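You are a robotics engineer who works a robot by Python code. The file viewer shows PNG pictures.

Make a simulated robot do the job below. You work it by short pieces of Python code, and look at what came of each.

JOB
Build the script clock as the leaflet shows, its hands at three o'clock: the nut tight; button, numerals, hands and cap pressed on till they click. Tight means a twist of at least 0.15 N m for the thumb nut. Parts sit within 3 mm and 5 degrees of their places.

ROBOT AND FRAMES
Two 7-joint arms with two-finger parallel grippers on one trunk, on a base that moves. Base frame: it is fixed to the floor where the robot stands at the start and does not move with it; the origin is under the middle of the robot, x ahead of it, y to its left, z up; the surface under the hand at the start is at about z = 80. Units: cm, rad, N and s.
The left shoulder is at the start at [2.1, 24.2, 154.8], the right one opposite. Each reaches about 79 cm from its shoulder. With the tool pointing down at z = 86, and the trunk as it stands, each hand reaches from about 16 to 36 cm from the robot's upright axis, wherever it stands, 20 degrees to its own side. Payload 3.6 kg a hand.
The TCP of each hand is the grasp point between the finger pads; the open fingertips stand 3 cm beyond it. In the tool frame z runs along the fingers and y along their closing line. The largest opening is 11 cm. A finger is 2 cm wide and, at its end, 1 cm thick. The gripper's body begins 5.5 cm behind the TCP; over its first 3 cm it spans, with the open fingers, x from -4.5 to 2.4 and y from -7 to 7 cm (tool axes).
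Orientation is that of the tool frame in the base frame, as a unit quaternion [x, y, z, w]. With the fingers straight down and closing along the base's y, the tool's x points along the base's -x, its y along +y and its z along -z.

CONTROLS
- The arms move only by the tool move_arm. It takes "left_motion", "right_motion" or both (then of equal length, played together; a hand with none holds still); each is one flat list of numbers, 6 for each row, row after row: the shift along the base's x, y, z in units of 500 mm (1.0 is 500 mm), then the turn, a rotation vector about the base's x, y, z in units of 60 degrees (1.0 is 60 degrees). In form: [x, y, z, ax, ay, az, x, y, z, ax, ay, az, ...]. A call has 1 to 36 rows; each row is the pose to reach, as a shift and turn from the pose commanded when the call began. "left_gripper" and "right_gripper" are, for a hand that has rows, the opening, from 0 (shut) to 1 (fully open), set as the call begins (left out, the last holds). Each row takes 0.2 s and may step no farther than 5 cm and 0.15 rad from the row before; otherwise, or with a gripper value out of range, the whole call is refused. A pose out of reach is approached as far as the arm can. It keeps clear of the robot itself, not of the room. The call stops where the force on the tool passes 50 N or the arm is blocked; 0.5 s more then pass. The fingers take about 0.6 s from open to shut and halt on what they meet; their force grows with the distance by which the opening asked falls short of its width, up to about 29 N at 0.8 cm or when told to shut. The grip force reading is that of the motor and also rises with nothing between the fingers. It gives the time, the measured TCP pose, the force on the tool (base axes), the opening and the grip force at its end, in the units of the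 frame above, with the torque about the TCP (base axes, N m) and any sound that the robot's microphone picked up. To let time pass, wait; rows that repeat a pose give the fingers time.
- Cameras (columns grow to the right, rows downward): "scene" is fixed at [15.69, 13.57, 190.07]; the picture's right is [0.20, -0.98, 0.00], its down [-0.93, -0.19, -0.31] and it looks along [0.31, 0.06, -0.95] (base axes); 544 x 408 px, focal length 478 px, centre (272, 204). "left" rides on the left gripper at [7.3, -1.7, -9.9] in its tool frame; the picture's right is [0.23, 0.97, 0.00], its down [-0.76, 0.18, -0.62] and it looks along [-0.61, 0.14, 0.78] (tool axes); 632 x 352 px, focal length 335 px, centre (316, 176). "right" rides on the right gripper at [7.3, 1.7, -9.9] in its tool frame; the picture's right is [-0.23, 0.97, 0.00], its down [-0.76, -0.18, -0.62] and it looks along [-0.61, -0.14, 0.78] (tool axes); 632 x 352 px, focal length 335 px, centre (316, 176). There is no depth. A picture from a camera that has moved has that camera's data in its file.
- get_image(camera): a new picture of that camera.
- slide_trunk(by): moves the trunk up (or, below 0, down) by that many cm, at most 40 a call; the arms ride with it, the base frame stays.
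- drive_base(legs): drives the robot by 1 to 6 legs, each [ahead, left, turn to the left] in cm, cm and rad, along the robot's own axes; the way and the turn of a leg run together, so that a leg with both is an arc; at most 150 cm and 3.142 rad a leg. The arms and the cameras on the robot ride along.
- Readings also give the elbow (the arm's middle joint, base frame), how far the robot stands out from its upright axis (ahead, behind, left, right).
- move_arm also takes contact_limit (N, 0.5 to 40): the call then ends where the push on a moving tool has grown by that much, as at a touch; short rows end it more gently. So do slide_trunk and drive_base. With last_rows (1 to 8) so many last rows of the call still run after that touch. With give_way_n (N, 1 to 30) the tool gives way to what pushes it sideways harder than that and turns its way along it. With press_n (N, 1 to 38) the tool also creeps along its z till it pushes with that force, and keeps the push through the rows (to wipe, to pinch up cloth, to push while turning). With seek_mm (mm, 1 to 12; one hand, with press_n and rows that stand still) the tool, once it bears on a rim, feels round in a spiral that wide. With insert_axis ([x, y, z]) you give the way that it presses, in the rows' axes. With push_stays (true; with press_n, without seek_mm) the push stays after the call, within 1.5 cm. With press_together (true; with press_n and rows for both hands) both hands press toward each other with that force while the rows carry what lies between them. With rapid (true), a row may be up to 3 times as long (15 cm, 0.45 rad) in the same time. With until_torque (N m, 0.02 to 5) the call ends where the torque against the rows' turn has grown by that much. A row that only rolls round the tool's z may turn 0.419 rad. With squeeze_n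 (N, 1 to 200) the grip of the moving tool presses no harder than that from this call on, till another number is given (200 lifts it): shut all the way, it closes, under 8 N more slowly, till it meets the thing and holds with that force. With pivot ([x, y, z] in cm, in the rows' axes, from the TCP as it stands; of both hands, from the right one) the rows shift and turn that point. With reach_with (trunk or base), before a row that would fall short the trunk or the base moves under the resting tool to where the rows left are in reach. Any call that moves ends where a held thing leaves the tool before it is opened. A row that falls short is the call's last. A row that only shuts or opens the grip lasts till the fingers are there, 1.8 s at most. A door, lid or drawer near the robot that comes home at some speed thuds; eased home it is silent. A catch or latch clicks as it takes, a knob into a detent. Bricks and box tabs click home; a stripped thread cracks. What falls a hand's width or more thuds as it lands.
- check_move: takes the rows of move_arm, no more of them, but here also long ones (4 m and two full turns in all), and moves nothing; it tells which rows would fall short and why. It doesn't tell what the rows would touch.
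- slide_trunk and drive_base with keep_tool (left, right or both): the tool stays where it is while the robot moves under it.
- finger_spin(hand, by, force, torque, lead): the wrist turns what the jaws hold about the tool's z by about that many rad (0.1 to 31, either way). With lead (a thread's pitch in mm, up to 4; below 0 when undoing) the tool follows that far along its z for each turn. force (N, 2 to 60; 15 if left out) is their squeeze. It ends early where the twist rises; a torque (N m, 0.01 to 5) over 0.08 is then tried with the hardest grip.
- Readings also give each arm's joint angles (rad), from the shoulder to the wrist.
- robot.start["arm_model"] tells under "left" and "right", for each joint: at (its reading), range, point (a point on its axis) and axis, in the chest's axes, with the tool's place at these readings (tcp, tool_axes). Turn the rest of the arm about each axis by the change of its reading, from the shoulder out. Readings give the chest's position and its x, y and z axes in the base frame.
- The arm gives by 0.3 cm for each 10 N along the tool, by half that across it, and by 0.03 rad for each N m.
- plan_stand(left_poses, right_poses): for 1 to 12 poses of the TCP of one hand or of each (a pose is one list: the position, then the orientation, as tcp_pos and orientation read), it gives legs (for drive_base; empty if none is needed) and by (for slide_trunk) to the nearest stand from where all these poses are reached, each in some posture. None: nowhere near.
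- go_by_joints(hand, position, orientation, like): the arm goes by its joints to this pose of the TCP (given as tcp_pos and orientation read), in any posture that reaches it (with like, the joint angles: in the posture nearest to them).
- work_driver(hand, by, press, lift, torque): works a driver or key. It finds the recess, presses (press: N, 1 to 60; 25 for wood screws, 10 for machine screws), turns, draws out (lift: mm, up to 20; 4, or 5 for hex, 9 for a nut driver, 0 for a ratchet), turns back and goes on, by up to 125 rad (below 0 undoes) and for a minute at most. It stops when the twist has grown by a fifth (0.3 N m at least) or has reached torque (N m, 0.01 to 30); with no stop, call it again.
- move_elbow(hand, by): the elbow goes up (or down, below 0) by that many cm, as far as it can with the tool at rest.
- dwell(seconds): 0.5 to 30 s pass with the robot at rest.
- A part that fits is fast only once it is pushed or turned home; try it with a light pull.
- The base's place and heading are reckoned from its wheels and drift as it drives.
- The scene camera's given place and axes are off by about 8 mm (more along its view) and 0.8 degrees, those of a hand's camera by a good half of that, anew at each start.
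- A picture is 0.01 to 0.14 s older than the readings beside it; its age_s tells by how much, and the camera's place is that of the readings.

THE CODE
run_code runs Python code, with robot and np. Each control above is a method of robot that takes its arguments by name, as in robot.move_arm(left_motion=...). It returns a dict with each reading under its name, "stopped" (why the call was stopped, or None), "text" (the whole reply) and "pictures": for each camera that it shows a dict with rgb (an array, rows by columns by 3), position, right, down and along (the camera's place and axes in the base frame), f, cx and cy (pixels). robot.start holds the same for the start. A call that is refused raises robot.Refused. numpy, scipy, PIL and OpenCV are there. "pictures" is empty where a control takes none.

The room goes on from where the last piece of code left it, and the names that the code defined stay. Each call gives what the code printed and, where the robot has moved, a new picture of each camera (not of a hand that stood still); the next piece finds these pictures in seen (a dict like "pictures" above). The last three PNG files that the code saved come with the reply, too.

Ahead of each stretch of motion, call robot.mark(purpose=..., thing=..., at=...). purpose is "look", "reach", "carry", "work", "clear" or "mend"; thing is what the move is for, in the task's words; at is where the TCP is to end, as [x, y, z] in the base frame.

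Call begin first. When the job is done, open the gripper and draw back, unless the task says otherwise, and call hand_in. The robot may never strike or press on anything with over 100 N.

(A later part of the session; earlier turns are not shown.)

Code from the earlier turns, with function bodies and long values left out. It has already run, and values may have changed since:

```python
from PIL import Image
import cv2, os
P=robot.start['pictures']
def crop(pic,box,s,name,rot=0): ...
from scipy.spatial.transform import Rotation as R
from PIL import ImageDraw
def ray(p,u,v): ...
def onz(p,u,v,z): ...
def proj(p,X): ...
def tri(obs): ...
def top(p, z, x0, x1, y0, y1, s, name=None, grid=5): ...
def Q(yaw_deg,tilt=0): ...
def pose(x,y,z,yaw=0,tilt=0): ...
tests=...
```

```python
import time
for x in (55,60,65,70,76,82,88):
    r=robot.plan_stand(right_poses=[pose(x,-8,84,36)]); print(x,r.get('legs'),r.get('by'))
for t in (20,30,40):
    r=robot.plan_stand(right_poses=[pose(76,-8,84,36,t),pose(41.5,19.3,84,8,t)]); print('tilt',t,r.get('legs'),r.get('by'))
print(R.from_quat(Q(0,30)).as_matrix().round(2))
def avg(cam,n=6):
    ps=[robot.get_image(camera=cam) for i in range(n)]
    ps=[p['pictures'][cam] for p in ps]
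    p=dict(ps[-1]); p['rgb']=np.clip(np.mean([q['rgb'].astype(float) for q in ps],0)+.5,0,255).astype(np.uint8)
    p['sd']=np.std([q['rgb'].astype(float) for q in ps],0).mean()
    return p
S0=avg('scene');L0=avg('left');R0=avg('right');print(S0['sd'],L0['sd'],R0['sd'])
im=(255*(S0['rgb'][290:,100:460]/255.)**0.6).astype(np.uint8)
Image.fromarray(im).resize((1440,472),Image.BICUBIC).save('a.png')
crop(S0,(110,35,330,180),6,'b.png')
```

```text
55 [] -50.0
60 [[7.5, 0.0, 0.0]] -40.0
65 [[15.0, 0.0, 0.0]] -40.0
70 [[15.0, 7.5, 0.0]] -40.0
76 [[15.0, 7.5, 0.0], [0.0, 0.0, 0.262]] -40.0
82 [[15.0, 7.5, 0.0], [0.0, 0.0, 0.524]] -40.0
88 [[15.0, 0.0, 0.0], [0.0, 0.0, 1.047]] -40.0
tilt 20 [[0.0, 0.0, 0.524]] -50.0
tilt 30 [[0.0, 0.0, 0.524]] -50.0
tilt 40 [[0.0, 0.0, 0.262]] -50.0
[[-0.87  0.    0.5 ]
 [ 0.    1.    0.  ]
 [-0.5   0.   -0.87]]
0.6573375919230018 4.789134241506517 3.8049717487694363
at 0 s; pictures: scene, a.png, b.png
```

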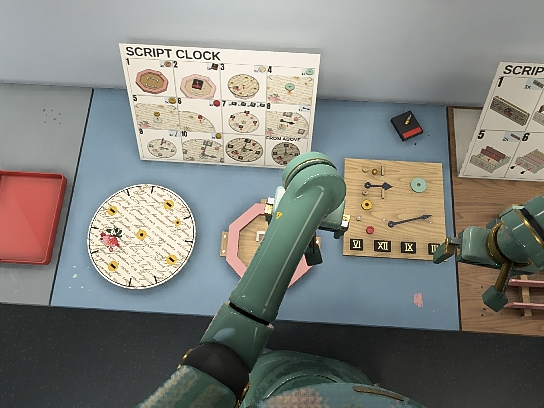

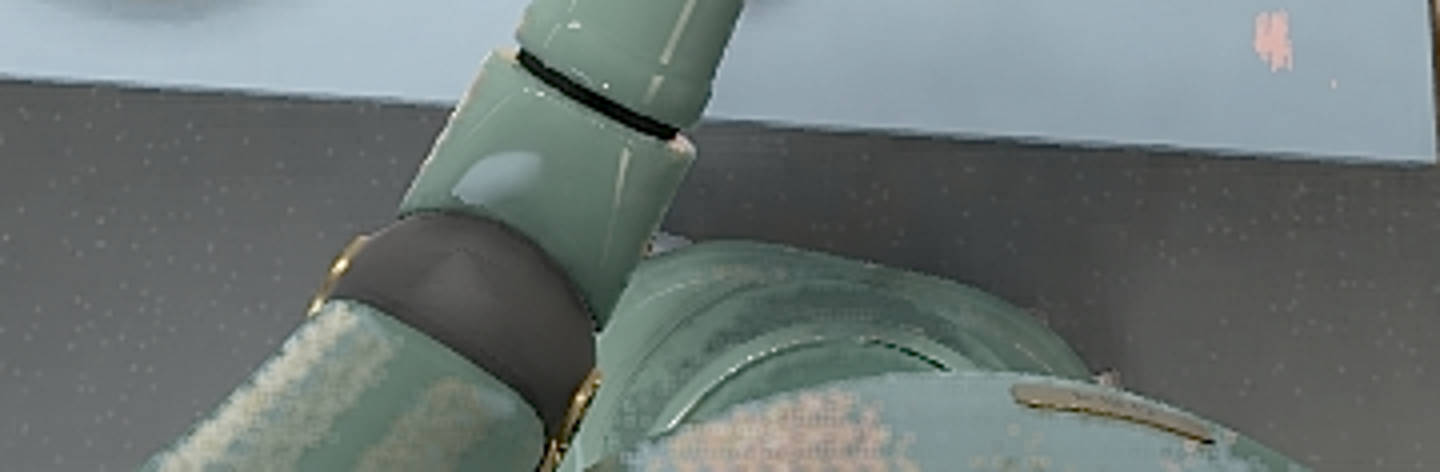

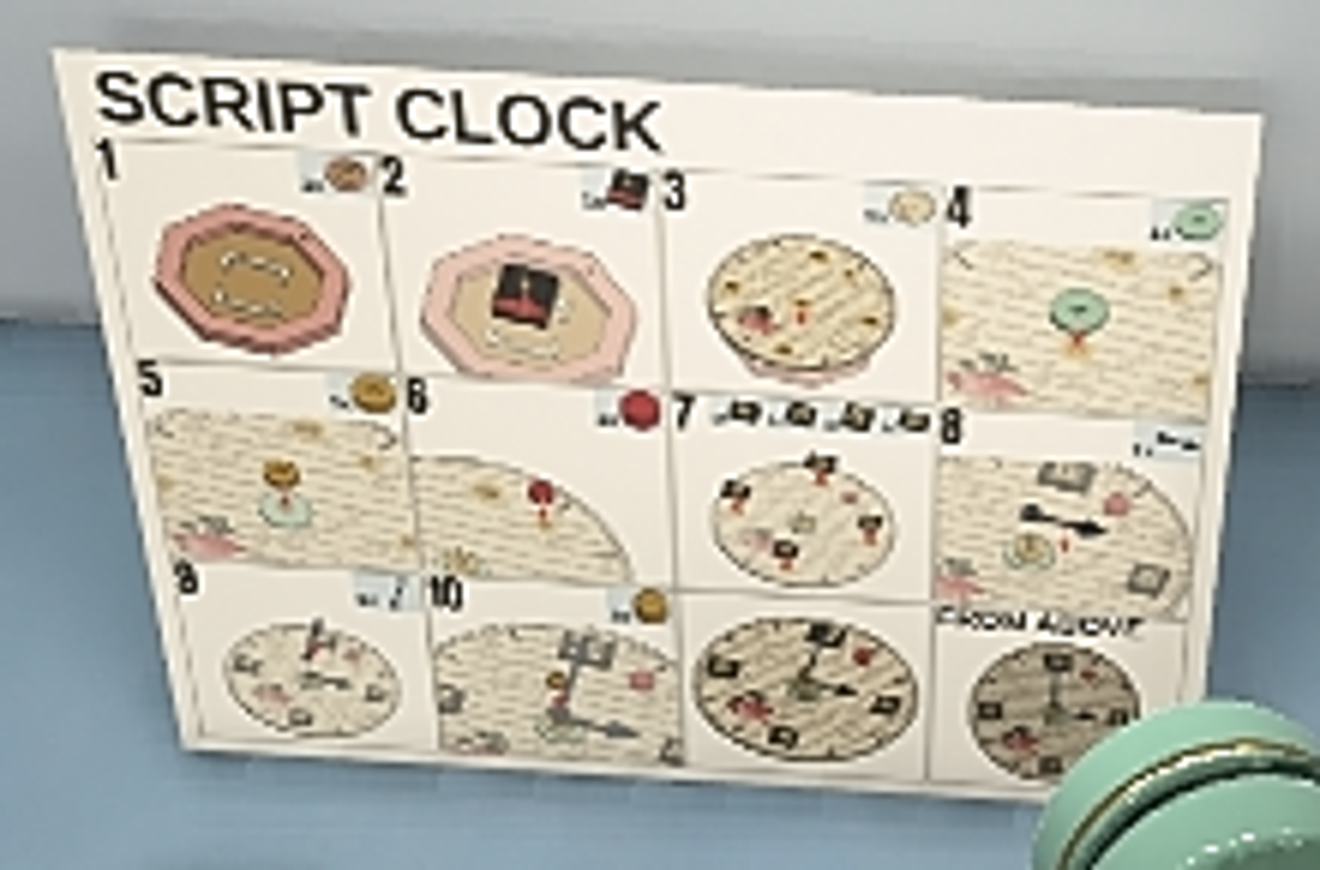

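```python
from scipy.optimize import least_squares
AM=robot.start['arm_model']
def rotm(a,t):
    K=np.array([[0,-a[2],a[1]],[a[2],0,-a[0]],[-a[1],a[0],0]]);return np.eye(3)+np.sin(t)*K+(1-np.cos(t))*K@K
for h in AM:
    m=AM[h]; m['A']=[np.array(a)/np.linalg.norm(a) for a in m['axis']]; m['P']=np.array(m['point']); m['rg']=np.array(m['range'])
def fk(h,q,full=False):
    m=AM[h];Rm=np.eye(3);t=np.zeros(3);pts=[];axs=[]
    for i in range(7):
        pts.append(Rm@m['P'][i]+t);axs.append(Rm@m['A'][i])
        Ri=rotm(m['A'][i],q[i]-m['at'][i]);t=Rm@(m['P'][i]-Ri@m['P'][i])+t;Rm=Rm@Ri
    p=Rm@np.array(m['tcp'])+t;O=Rm@np.array(m['tool_axes']).T
    return (p,O,np.array(pts),np.array(axs)) if full else (p,O)
def ik(h,p,O,q0,it=150):
    m=AM[h];q=np.array(q0,float);lo,hi=m['rg'].T;mid=(lo+hi)/2;sp=(hi-lo)/2
    for k in range(it):
        pp,OO,pts,axs=fk(h,q,True)
        e=np.r_[(p-pp)/30,R.from_matrix(O@OO.T).as_rotvec()]
        J=np.r_[np.cross(axs,pp-pts).T/30,axs.T]
        Ji=J.T@np.linalg.inv(J@J.T+2e-3*np.eye(6))
        g=-((q-mid)/sp)**7/sp*0.3*(k<it-25)
        dq=Ji@e+(np.eye(7)-np.linalg.pinv(J)@J)@g
        n=np.abs(dq).max()
        if n>.2:dq*=.2/n
        q=np.clip(q+dq,lo+.02,hi-.02)
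        if n<2e-4 and k>3:break
    pp,OO,pts,_=fk(h,q,True)
    return q,np.linalg.norm(p-pp),np.linalg.norm(R.from_matrix(O@OO.T).as_rotvec()),pts
def chest(bx,by,hd,dz,fx=0.3): 
    Rc=R.from_euler('z',hd,degrees=True).as_matrix(); return np.array([bx,by,154.65+dz])+Rc@[fx,0,0],Rc
def seq(h,poses,ch,q0,pr=True):
    c,Rc=ch;q=np.array(q0);out=[]
    for nm,ps in poses:
        p=Rc.T@(np.array(ps[:3])-c);O=Rc.T@R.from_quat(ps[3:]).as_matrix()
        p0,O0=fk(h,q);rv=R.from_matrix(O@O0.T).as_rotvec()
        for s in np.linspace(0,1,7)[1:-1]: q,*_=ik(h,p0+(p-p0)*s,R.from_rotvec(rv*s).as_matrix()@O0,q,35)
        q,e,a,pts=ik(h,p,O,q,60)
        mg=np.minimum(q-AM[h]['rg'][:,0],AM[h]['rg'][:,1]-q).min()
        if pr:print(f'{h[0]} {nm:8s} err {e:.1f} {a:.2f} margin {mg:.2f}',q.round(2),'elbow(chest)',pts[3].round(0))
        out.append(q)
    return out
np.set_printoptions(suppress=True,precision=3,linewidth=160)
RP=[('hover',pose(48,8,100,20)),('mov',pose(76,-8,83.5,36,20)),('case',pose(41.5,19.3,84,8,20)),('dialpick',pose(38,38.5,84.5,93)),('dialup',pose(48,10.5,92,127)),('washer',pose(62,-13,84,8)),('ctr',pose(41.5,19.3,87,8)),('cap',pose(64,-2,84,8)),('III',pose(47.5,-19,84,8)),('9',pose(40,28.6,87,8)),('6',pose(32.2,18,87,8)),('12',pose(51,20.6,87,8)),('h98',pose(41.5,19.3,88,98)),('h-82',pose(41.5,19.3,88,8)),('h-82',pose(41.5,19.3,88,-82))]
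LP=[('hover',pose(40,37,100,20)),('dialpick',pose(36.5,60.5,84.5,-87)),('dialup',pose(35,28,92,-53))]
for dz in (-32,-40):
    print(dz);ch=chest(7,12,20,dz)
    seq('right',RP,ch,AM['right']['at']);seq('left',LP,ch,AM['left']['at'])
```

```text
-32
r hover    err 0.0 0.00 margin 0.44 [ 1.71  0.77 -1.86  2.07 -2.06  1.62 -2.34] elbow(chest) [ 26. -44.   3.]
r mov      err 0.1 0.65 margin 0.02 [ 1.26  0.74 -1.8   0.82 -1.57  0.87 -2.98] elbow(chest) [ 25. -43.  -8.]
r case     err 0.0 0.00 margin 0.22 [ 1.49  0.16 -2.22  1.91 -2.64  1.41 -1.3 ] elbow(chest) [ 33. -27.  -4.]
r dialpick err 1.7 0.46 margin 0.02 [ 1.45 -0.38 -2.21  0.96 -1.64  1.21 -2.98] elbow(chest) [ 30. -10.  -5.]
r dialup   err 0.6 0.91 margin 0.02 [ 2.01  0.32 -2.55  1.95 -1.58  0.78 -2.98] elbow(chest) [ 30. -32.  11.]
r washer   err 0.0 0.00 margin 0.17 [ 1.38  1.05 -1.95  1.45 -1.93  1.19 -2.83] elbow(chest) [ 19. -50.  -4.]
r ctr      err 0.0 0.00 margin 0.62 [ 1.41  0.33 -1.94  1.82 -2.24  1.43 -1.77] elbow(chest) [ 32. -32.  -6.]
r cap      err 0.0 0.00 margin 0.29 [ 1.38  0.76 -1.92  1.31 -1.93  1.25 -2.71] elbow(chest) [ 26. -44.  -6.]
r III      err 0.0 0.00 margin 0.40 [ 1.12  1.48 -1.79  2.01 -2.26  1.16 -2.6 ] elbow(chest) [  7. -55.  -3.]
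r 9        err 0.0 0.00 margin 0.44 [ 1.37  0.04 -1.88  1.51 -2.19  1.48 -1.83] elbow(chest) [ 32. -23.  -7.]
r 6        err 0.0 0.00 margin 0.45 [ 1.44  0.23 -2.04  2.07 -2.35  1.43 -1.4 ] elbow(chest) [ 32. -29.  -5.]
r 12       err 0.0 0.00 margin 0.64 [ 1.44  0.3  -1.93  1.47 -2.06  1.38 -2.1 ] elbow(chest) [ 32. -31.  -5.]
r h98      err 0.0 0.10 margin 0.02 [ 1.87  0.01 -2.47  1.84 -1.63  0.75 -2.98] elbow(chest) [ 32. -23.   7.]
r h-82     err 0.0 0.00 margin 0.58 [ 1.48  0.31 -1.99  1.84 -2.18  1.38 -1.74] elbow(chest) [ 32. -31.  -4.]
r h-82     err 0.0 0.00 margin 0.60 [ 1.41  0.34 -1.9   1.84 -2.26  1.48 -0.22] elbow(chest) [ 32. -32.  -6.]
l hover    err 22.1 0.62 margin 0.02 [ 0.61 -0.38  0.3   2.09  0.09 -2.84  0.68] elbow(chest) [ 21.  13. -22.]
l dialpick err 0.0 0.00 margin 0.33 [ 0.41  0.17  0.17  1.52  1.11 -2.54 -1.04] elbow(chest) [ 17.  30. -27.]
l dialup   err 11.0 0.27 margin 0.02 [ 0.03 -0.38 -0.2   2.06  0.55 -2.84 -0.1 ] elbow(chest) [  6.  12. -29.]
-40
r hover    err 0.0 0.00 margin 0.45 [ 1.88  0.78 -1.8   2.07 -1.92  1.76 -2.44] elbow(chest) [ 25. -44.   7.]
r mov      err 0.1 0.55 margin 0.02 [ 1.51  0.85 -1.97  1.04 -1.58  0.96 -2.98] elbow(chest) [ 25. -46.  -3.]
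r case     err 0.0 0.00 margin 0.37 [ 1.67  0.21 -2.12  2.07 -2.5   1.49 -1.36] elbow(chest) [ 33. -28.   2.]
r dialpick err 0.0 0.41 margin 0.02 [ 1.65 -0.35 -2.1   1.13 -1.6   1.3  -2.98] elbow(chest) [ 30. -11.   1.]
r dialup   err 0.1 1.07 margin 0.02 [ 2.12  0.48 -2.38  2.02 -1.58  1.07 -2.98] elbow(chest) [ 27. -37.  13.]
r washer   err 0.0 0.00 margin 0.12 [ 1.59  1.14 -1.97  1.59 -1.97  1.4  -2.88] elbow(chest) [ 18. -51.  -1.]
r ctr      err 0.0 0.00 margin 0.58 [ 1.58  0.36 -1.86  1.94 -2.13  1.55 -1.8 ] elbow(chest) [ 32. -33.  -1.]
r cap      err 0.0 0.00 margin 0.27 [ 1.56  0.84 -1.94  1.46 -1.94  1.42 -2.73] elbow(chest) [ 25. -46.  -1.]
r III      err 0.0 0.00 margin 0.25 [ 1.27  1.61 -1.7   2.16 -2.22  1.43 -2.75] elbow(chest) [  3. -55.  -1.]
r 9        err 0.0 0.00 margin 0.48 [ 1.53  0.07 -1.8   1.63 -2.1   1.6  -1.85] elbow(chest) [ 33. -24.  -2.]
r 6        err 0.0 0.00 margin 0.33 [ 1.61  0.26 -1.92  2.19 -2.18  1.51 -1.43] elbow(chest) [ 33. -29.   0.]
r 12       err 0.0 0.00 margin 0.67 [ 1.6   0.34 -1.89  1.59 -1.98  1.5  -2.13] elbow(chest) [ 32. -32.   0.]
r h98      err 0.0 0.24 margin 0.02 [ 2.    0.15 -2.3   1.95 -1.58  0.97 -2.98] elbow(chest) [ 31. -27.  11.]
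r h-82     err 0.0 0.00 margin 0.57 [ 1.68  0.34 -1.94  1.94 -2.02  1.45 -1.76] elbow(chest) [ 32. -32.   2.]
r h-82     err 0.0 0.00 margin 0.57 [ 1.58  0.37 -1.83  1.94 -2.13  1.59 -0.25] elbow(chest) [ 32. -33.  -1.]
l hover    err 26.9 0.88 margin 0.02 [ 0.9  -0.38  0.37  2.18 -0.29 -2.84  0.53] elbow(chest) [ 27.  14. -16.]
l dialpick err 0.0 0.00 margin 0.10 [ 0.74 -0.3   0.75  1.65  0.35 -2.64 -1.6 ] elbow(chest) [ 24.  17. -21.]
l dialup   err 20.7 0.69 margin 0.02 [ 0.23 -0.38 -0.15  2.21  0.02 -2.84 -0.48] elbow(chest) [ 11.  12. -27.]
at 0 s; pictures: none, as the robot has not moved
```

```python
rng=np.random.default_rng(0)
def sols(h,ps,ch,n=40):
    c,Rc=ch;p=Rc.T@(np.array(ps[:3])-c);O=Rc.T@R.from_quat(ps[3:]).as_matrix()
    out=[]
    for i in range(n):
        lo,hi=AM[h]['rg'].T
        q0=lo+(hi-lo)*rng.uniform(.15,.85,7)
        q,e,a,pts=ik(h,p,O,q0,90)
        if e<.05 and a<.005:
            mg=np.minimum(q-lo,hi-q).min()
            if all(np.abs(q-o[1]).max()>.6 for o in out): out.append((mg,q,pts[3]))
    out.sort(key=lambda o:-o[0]);return out
ch=chest(7,12,20,-36)
t=time.time()
for h,PP in (('right',[RP[i] for i in (1,3,4,5,6,12)]),('left',LP)):
    for nm,ps in PP:
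        print(h,nm)
        for mg,q,e in sols(h,ps,ch,24)[:4]: print('   %.2f'%mg,q.round(2),e.round(0))
print(time.time()-t)
```

```text
right mov
   0.91 [ 0.94  0.74 -0.91  0.94  1.54 -1.33  0.14] [ 23. -44. -13.]
   0.80 [ 0.75  0.4   0.02  0.94  0.97 -1.71 -0.  ] [ 24. -36. -19.]
   0.47 [ 0.94  0.74 -0.9   0.94 -2.35  1.33  2.54] [ 23. -44. -13.]
   0.37 [ 1.02 -0.03  1.09  0.94 -0.06 -1.67 -0.57] [ 29. -26. -15.]
right dialpick
   0.13 [ 1.14 -0.27 -1.53  1.06  1.71 -1.82  0.63] [ 29. -13. -12.]
   0.13 [ 1.23 -0.28 -1.66  1.06 -2.37  1.7   2.72] [ 29. -13. -10.]
right dialup
   0.52 [ 1.48  0.7  -1.72  1.99 -2.23  1.69  2.07] [ 28. -42.  -3.]
   0.52 [ 1.04  0.66 -1.19  1.99  1.99 -2.21  0.13] [ 25. -41. -12.]
   0.02 [ 0.74  0.49 -0.8   1.99  2.83  2.84  1.05] [ 23. -37. -20.]
right washer
   0.99 [ 1.    1.11 -1.28  1.53  1.8  -1.59  1.09] [ 16. -51.  -8.]
   0.91 [ 0.58  0.95 -0.62  1.53  1.7  -1.95  1.15] [ 15. -49. -15.]
   0.22 [ 0.75 -0.19  0.92  1.53  0.16 -2.35  0.15] [ 24. -21. -21.]
   0.18 [ 1.61 -0.22  2.15  1.53  1.17  1.18  1.75] [ 33. -20.  -0.]
right ctr
   0.63 [ 1.46  0.36 -1.87  1.89 -2.23  1.53 -1.81] [ 32. -32.  -4.]
   0.63 [ 1.23  0.39 -1.6   1.89  1.8  -1.83  2.3 ] [ 30. -33. -10.]
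right h98
   0.61 [ 1.04  0.38 -1.37  1.9   1.84 -2.13  0.81] [ 28. -33. -15.]
   0.29 [ 1.25  0.4  -1.6   1.9  -2.48  1.85  2.71] [ 30. -33.  -9.]
left hover
   0.59 [ 1.52  0.6  -1.5   1.92  2.2  -1.99  1.98] [29. 39. -1.]
   0.59 [ 1.76  0.58 -1.78  1.92 -1.98  1.7  -2.35] [29. 39.  4.]
left dialpick
   0.92 [ 0.87  0.96 -1.06  1.59  1.75 -1.8  -0.75] [ 18.  48. -12.]
   0.86 [ 1.32  1.   -1.71  1.59  1.84 -1.46 -0.82] [20. 49. -5.]
   0.61 [ 1.18  1.01 -1.51  1.59 -2.25  1.56  1.42] [20. 49. -7.]
   0.18 [ 0.62 -0.22  0.64  1.59  1.55  2.57 -0.45] [ 22.  19. -24.]
left dialup
   0.45 [ 1.21  0.42 -1.46  2.07  1.97 -2.08  1.04] [ 30.  34. -10.]
   0.20 [ 1.24  0.42 -1.49  2.07 -2.55  2.04  2.8 ] [30. 34. -9.]
13.375215530395508
at 0 s; pictures: none, as the robot has not moved
```

```python
ST={}
def upd(r,pr=True):
    global last
    last=r
    for k,v in r.items():
        if k not in('text','pictures'): ST[k]=v
    if pr: print(r['text'])
    return r
upd(robot.start,False)
VIEWS={'S0':S0,'L0':L0,'R0':R0}
for k,h in (('L0','left'),('R0','right')):
    VIEWS[k]['tcp']=np.array(ST[h+'_tcp_pos']);VIEWS[k]['quat']=np.array(ST[h+'_orientation']);VIEWS[k]['hand']=h
th=np.radians(22)+.002;d=np.array([6.64,16.0])
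V=np.array([[np.sin(th),-(1-np.cos(th))],[1-np.cos(th),np.sin(th)]])/th
v=np.linalg.solve(V,d);print(v)
robot.mark(purpose='reach',thing='clock movement',at=[47.7,14,111.8])
r=upd(robot.drive_base(legs=[[float(v[0]),float(v[1]),float(th)]]))
```

```text
[ 9.645 14.519]
time_s: 3.0
left_tcp_pos: [38.14, 42.12, 108.72]
left_orientation: [-0.197, 0.98, 0.0, -0.001]
left_contact_force: [0.2, 0.2, -0.2]
left_moment: [0.01, 0.01, -0.05]
left_grip_width: 11.01
left_gripper_force: 0.1
left_joint angles: [0.246, -0.031, -0.354, 1.522, 0.833, -2.199, 1.138]
left_elbow: [8.96, 40.94, 125.15]
right_tcp_pos: [47.64, 14.3, 111.79]
right_orientation: [-0.197, 0.98, 0.001, -0.001]
right_contact_force: [-0.2, 0.3, -0.5]
right_moment: [-0.01, -0.04, 0.0]
right_grip_width: 11.02
right_gripper_force: 0.1
right_joint angles: [0.995, 0.665, -1.588, 1.744, -2.55, 1.539, -2.435]
right_elbow: [44.63, -13.04, 140.19]
trunk travel left (down, up): [-66.0, 10.3]
robot x, y, heading: [6.56, 15.63, 0.397]
stands out: [45.1, 29.8, 30.0, 47.4]
chest position: [6.67, 15.75, 154.7]
chest axes: [[0.9221, 0.387, -0.0034], [-0.387, 0.9221, -0.0009], [0.0028, 0.0022, 1.0]]
at 3 s; pictures: scene, right, left
```

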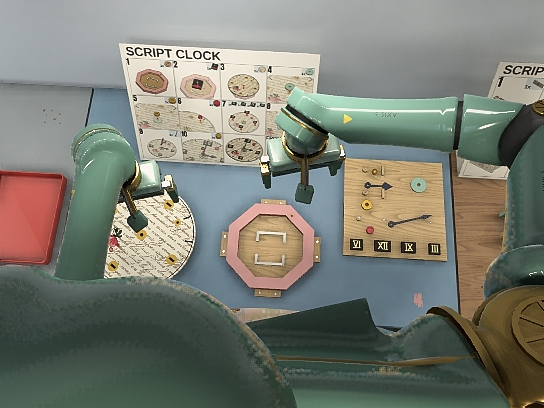

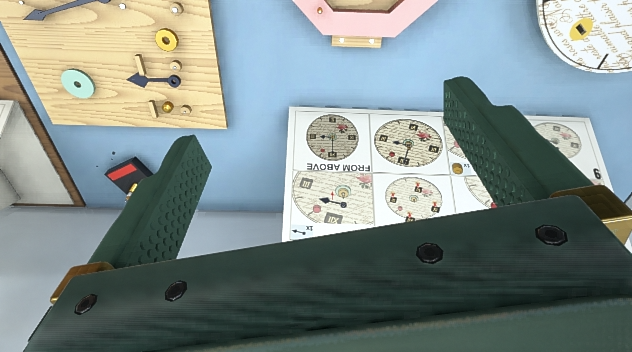

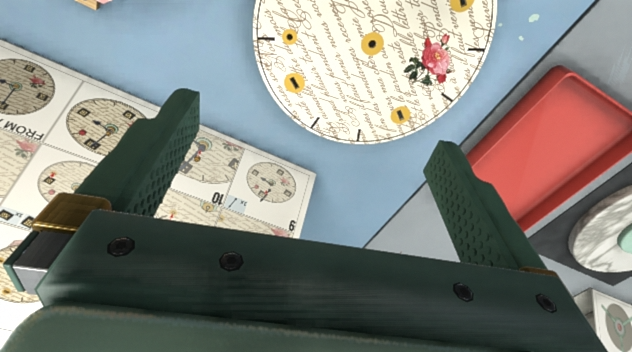

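```python
def snap(name,cam,n=6):
    rs=[robot.get_image(camera=cam) for i in range(n)]
    ps=[r['pictures'][cam] for r in rs]
    p=dict(ps[-1]); p['rgb']=np.clip(np.mean([q['rgb'].astype(float) for q in ps],0)+.5,0,255).astype(np.uint8)
    if cam!='scene':
        p['hand']=cam;p['tcp']=np.array(rs[-1].get(cam+'_tcp_pos',ST[cam+'_tcp_pos']));p['quat']=np.array(rs[-1].get(cam+'_orientation',ST[cam+'_orientation']))
    VIEWS[name]=p;return p
S1=snap('S1','scene');L1=snap('L1','left');R1=snap('R1','right')
crop(R1,(275,100,500,245),6,'a.png',180)
crop(R1,(0,0,240,210),5.5,'b.png',180)
crop(S1,(210,190,330,305),9,'c.png')
for p in (L0,L1,R0,R1):
    O=R.from_quat(p['quat']).as_matrix()
    print(O.T@(p['position']-p['tcp']),O.T@p['right'],O.T@p['down'],O.T@p['along'])
```

```text
[ 7.171 -1.66  -9.714] [ 0.227  0.974 -0.001] [-0.763  0.177 -0.621] [-0.605  0.141  0.784]
[ 7.315 -1.753 -9.856] [0.227 0.974 0.003] [-0.761  0.179 -0.623] [-0.607  0.139  0.782]
[  7.27    1.92  -10.015] [-0.227  0.974  0.   ] [-0.763 -0.178 -0.622] [-0.606 -0.142  0.783]
[ 7.313  1.834 -9.934] [-0.226  0.974  0.004] [-0.761 -0.174 -0.625] [-0.608 -0.144  0.781]
at 3 s; pictures: a.png, b.png, c.png
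```

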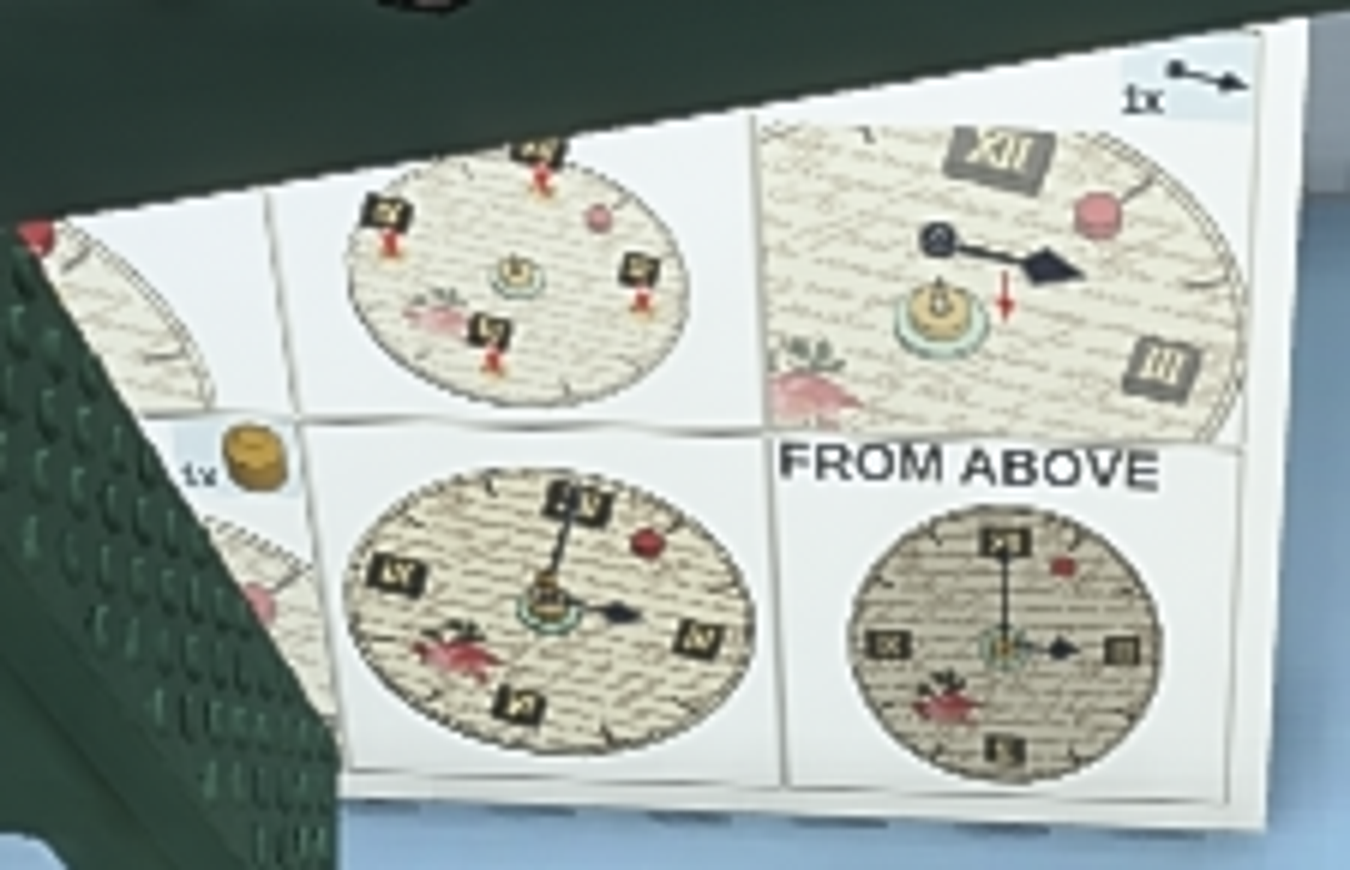

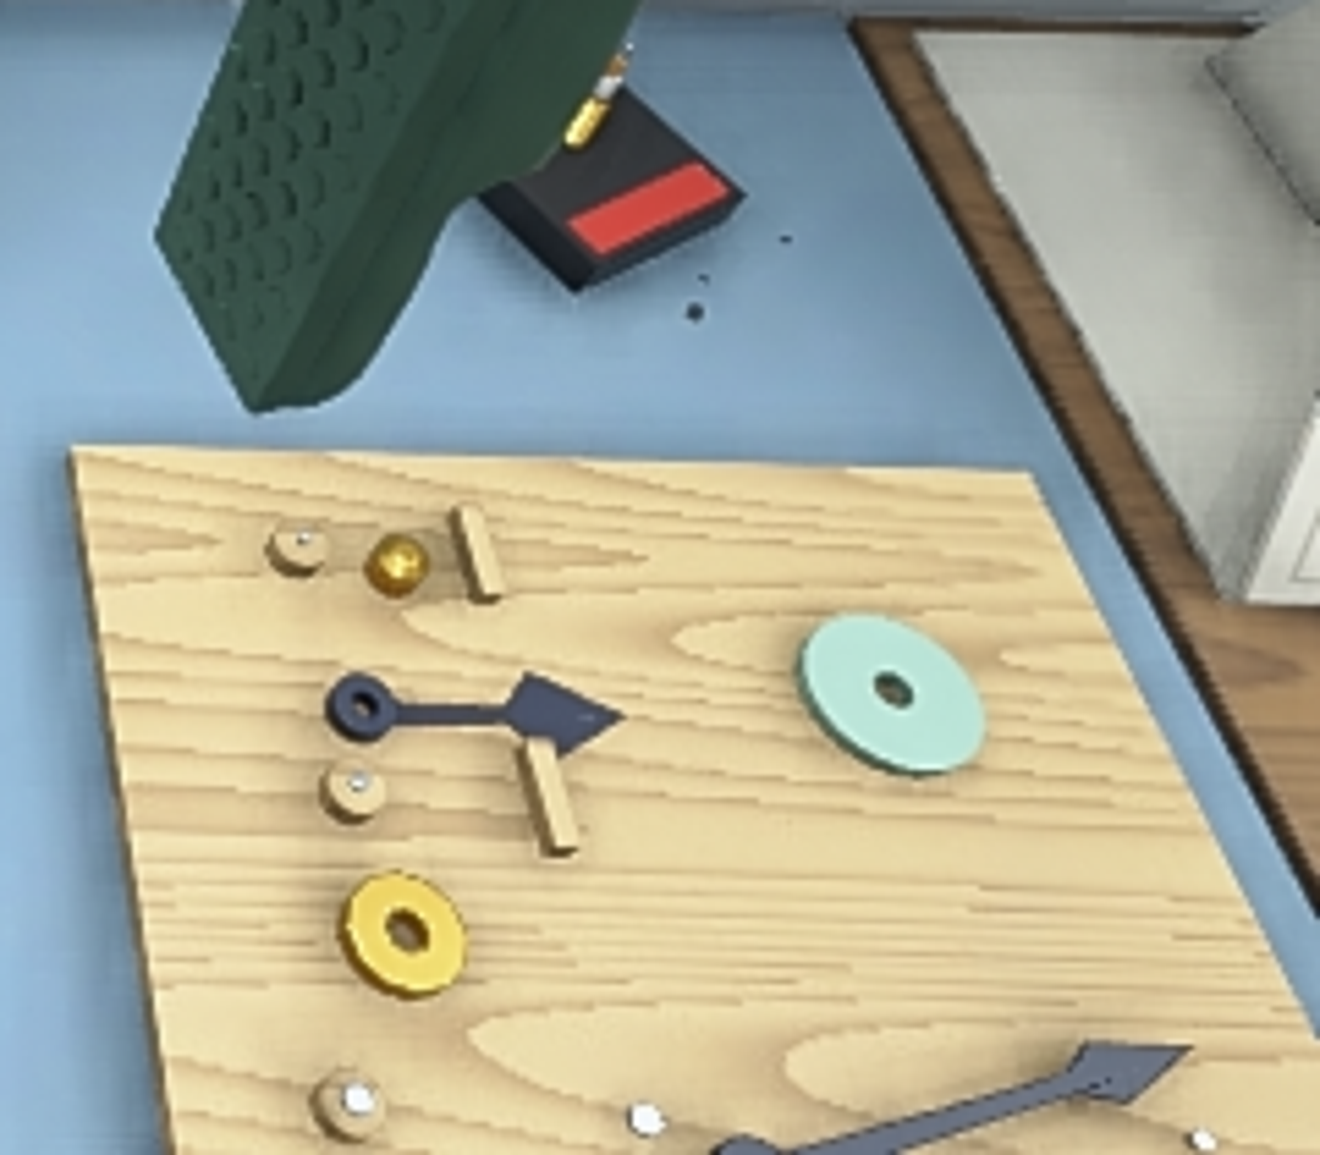

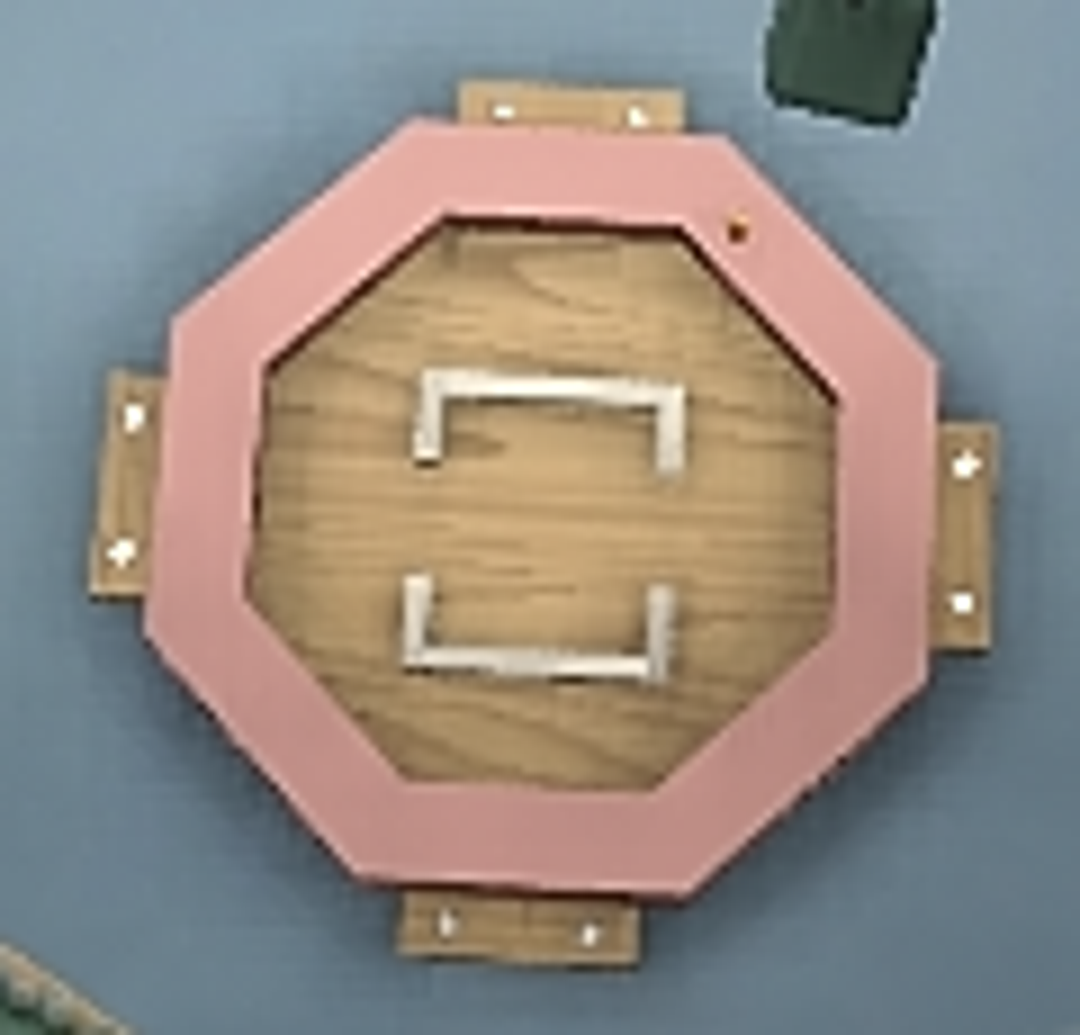

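```python
robot.mark(purpose='reach',thing='clock movement',at=[47.6,14.3,99.8])
r=upd(robot.slide_trunk(by=-12))
```

```text
time_s: 5.0
left_tcp_pos: [38.03, 41.86, 96.78]
left_orientation: [-0.197, 0.98, 0.0, 0.0]
left_contact_force: [0.7, -0.3, -0.3]
left_moment: [-0.04, 0.01, -0.02]
left_grip_width: 11.01
left_gripper_force: 0.1
left_joint angles: [0.244, -0.033, -0.351, 1.543, 0.831, -2.208, 1.141]
left_elbow: [9.5, 40.48, 113.19]
right_tcp_pos: [47.49, 14.05, 99.97]
right_orientation: [-0.197, 0.98, 0.0, 0.0]
right_contact_force: [-0.7, 0.3, -0.1]
right_moment: [-0.02, -0.02, -0.01]
right_grip_width: 11.02
right_gripper_force: 0.3
right_joint angles: [1.239, 0.641, -1.906, 1.766, -2.36, 1.316, -2.238]
right_elbow: [47.3, -11.25, 132.94]
trunk travel left (down, up): [-54.0, 22.3]
robot x, y, heading: [6.56, 15.59, 0.395]
stands out: [45.0, 29.8, 30.0, 47.8]
chest position: [7.12, 15.82, 142.81]
chest axes: [[0.9221, 0.3865, -0.0169], [-0.3866, 0.9222, 0.0001], [0.0156, 0.0064, 0.9999]]
at 5 s; pictures: scene, right, left
```

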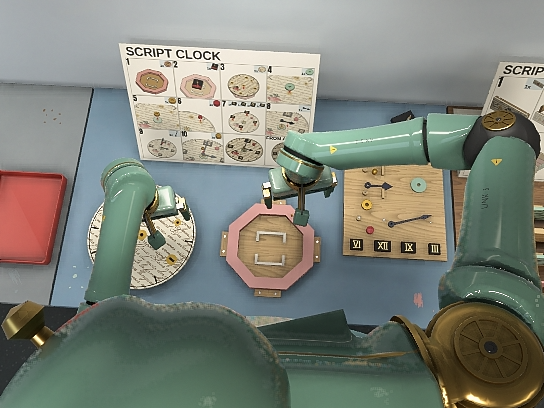

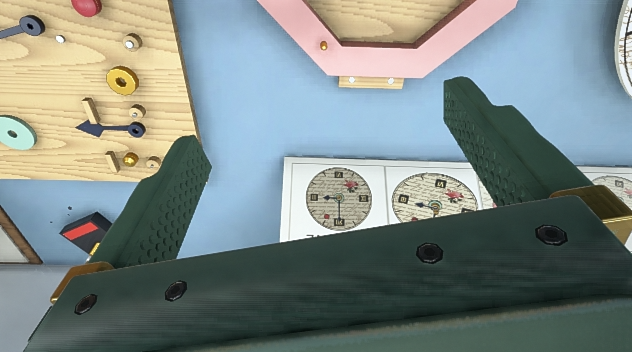

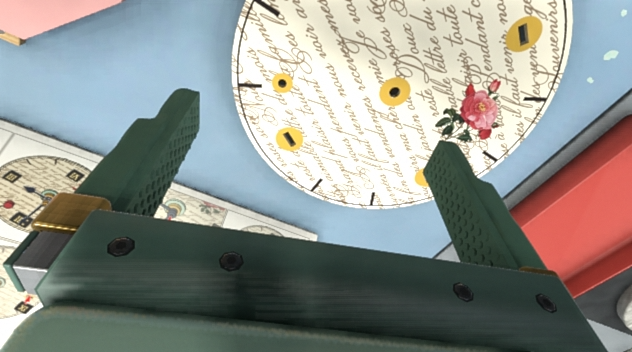

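```python
S2=snap('S2','scene');L2=snap('L2','left');R2=snap('R2','right')
crop(R2,(275,150,500,245),6,'a.png',180)
robot.mark(purpose='reach',thing='clock movement',at=[47.5,14,100])
r=upd(robot.slide_trunk(by=-24,keep_tool='both'))
```

```text
time_s: 6.3
left_tcp_pos: [37.99, 41.88, 96.79]
left_orientation: [-0.196, 0.981, -0.001, 0.0]
left_contact_force: [-0.4, -0.6, 0.2]
left_moment: [0.02, -0.01, -0.03]
left_grip_width: 11.01
left_gripper_force: 0.1
left_joint angles: [0.237, -0.098, -0.284, 1.655, 0.887, -2.416, 1.21]
left_elbow: [9.91, 38.87, 109.57]
left hand out of reach, approached as far as the arm can: row 1
right_tcp_pos: [47.54, 14.06, 100.0]
right_orientation: [-0.197, 0.98, 0.0, 0.0]
right_contact_force: [0.0, 0.5, 0.3]
right_moment: [-0.02, 0.05, -0.03]
right_grip_width: 11.02
right_gripper_force: 0.0
right_joint angles: [1.323, 0.675, -1.904, 1.861, -2.337, 1.377, -2.232]
right_elbow: [48.2, -11.77, 131.26]
trunk travel left (down, up): [-50.5, 25.9]
robot x, y, heading: [6.56, 15.59, 0.395]
stands out: [44.9, 29.8, 30.0, 48.6]
chest position: [7.42, 15.95, 139.37]
chest axes: [[0.9219, 0.3865, -0.0259], [-0.3866, 0.9222, 0.0], [0.0239, 0.01, 0.9997]]
at 6 s; pictures: scene, a.png
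```

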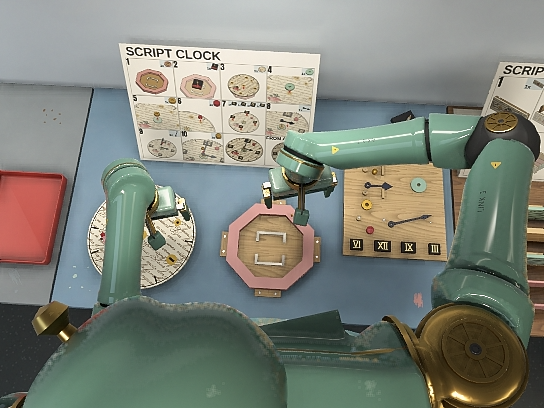

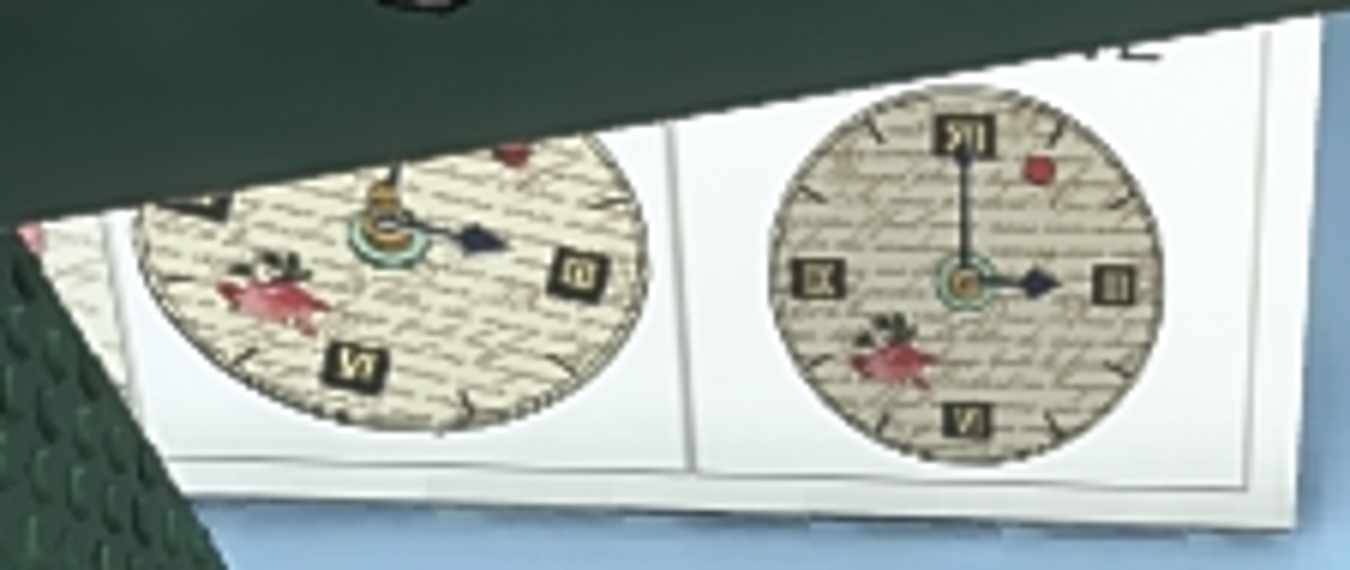

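```python
from scipy.sparse import lil_matrix
CAL={'left':np.zeros(6),'right':np.zeros(6),'scene':np.zeros(6),'odo':np.zeros(3)}
DV={}
def cam(name,cal=None,dv=None):
    cal=cal or CAL; p=VIEWS[name]; h=p.get('hand','scene')
    M=np.array([p['right'],p['down'],p['along']]).T; U,_,Vt=np.linalg.svd(M); M=U@Vt
    c=cal[h].copy()
    d=(dv if dv is not None else DV).get(name)
    if d is not None: c=c+d
    pos=np.array(p['position'],float)+M@c[3:]; M=M@R.from_rotvec(c[:3]).as_matrix()
    if name in('L0','R0'):
        o=cal['odo'];Z=rotm([0,0,1],o[2]);pos=Z@pos+[o[0],o[1],0];M=Z@M
    return dict(rgb=p['rgb'],position=pos,right=M[:,0],down=M[:,1],along=M[:,2],f=p['f'],cx=p['cx'],cy=p['cy'])
def gray(name):
    p=VIEWS[name]
    if 'g' not in p: p['g']=p['rgb'].astype(np.float32).mean(2)
    return p['g']
def patch(name,X,e1,e2,half,s,c=None):
    c=c or cam(name);n=int(round(half*s));t=np.arange(-n,n+1)/s
    G=X+t[None,:,None]*e1+t[:,None,None]*e2
    if ((G-c['position'])@c['along']).min()<1: return None,None
    uv=proj(c,G).astype(np.float32);g=gray(name)
    ok=(uv[...,0]>1)&(uv[...,0]<g.shape[1]-1)&(uv[...,1]>1)&(uv[...,1]<g.shape[0]-1)
    return cv2.remap(g,uv[...,0]-.5,uv[...,1]-.5,cv2.INTER_CUBIC,borderMode=cv2.BORDER_REPLICATE),ok
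def res(c,X): return c['f']/((X-c['position'])@c['along'])
EX,EY=np.array([0,-1.,0]),np.array([-1.,0,0])
def match(X,ref,name,half,srch,e1=EX,e2=EY,s=16):
    cr,cn=cam(ref),cam(name)
    a,oa=patch(ref,X,e1,e2,half,s,cr);b,ob=patch(name,X,e1,e2,half+srch,s,cn)
    if a is None or b is None or not oa.all() or ob.mean()<.5: return None
    ra,rb=res(cr,X),res(cn,X);lo=min(ra,rb)
    def bl(im,r):
        sg=s*np.sqrt(max((.8/lo)**2-(.6/r)**2,1e-4));im=cv2.GaussianBlur(im,(0,0),sg);return im
    N=cv2.matchTemplate(bl(b,rb),bl(a,ra),cv2.TM_CCOEFF_NORMED)
    i,j=np.unravel_index(N.argmax(),N.shape)
    if not(0<i<N.shape[0]-1 and 0<j<N.shape[1]-1):return None
    if not ob[i:i+a.shape[0],j:j+a.shape[1]].all(): return None
    W=N[i-1:i+2,j-1:j+2];g=np.array([W[1,2]-W[1,0],W[2,1]-W[0,1]])/2
    H=np.array([[W[1,2]+W[1,0]-2*W[1,1],(W[2,2]+W[0,0]-W[0,2]-W[2,0])/4],[0,W[2,1]+W[0,1]-2*W[1,1]]]);H[1,0]=H[0,1]
    ev=np.linalg.eigvalsh(-H)
    if ev[0]<=0 or ev[0]/ev[1]<.08:return None
    d=-np.linalg.solve(H,g);m=(N.shape[0]-1)/2
    return proj(cn,X+e1*(j+d[0]-m)/s+e2*(i+d[1]-m)/s),N[i,j]
for n,z,f in (('L2',82.2,'a.png'),('L1',82.2,'b.png')):
    top(cam(n),z,22,54,33,66,30,f,2)
top(cam('S1'),82.2,26,56,4,35,30,'c.png',2)
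```

```text
at 6 s; pictures: a.png, b.png, c.png
```

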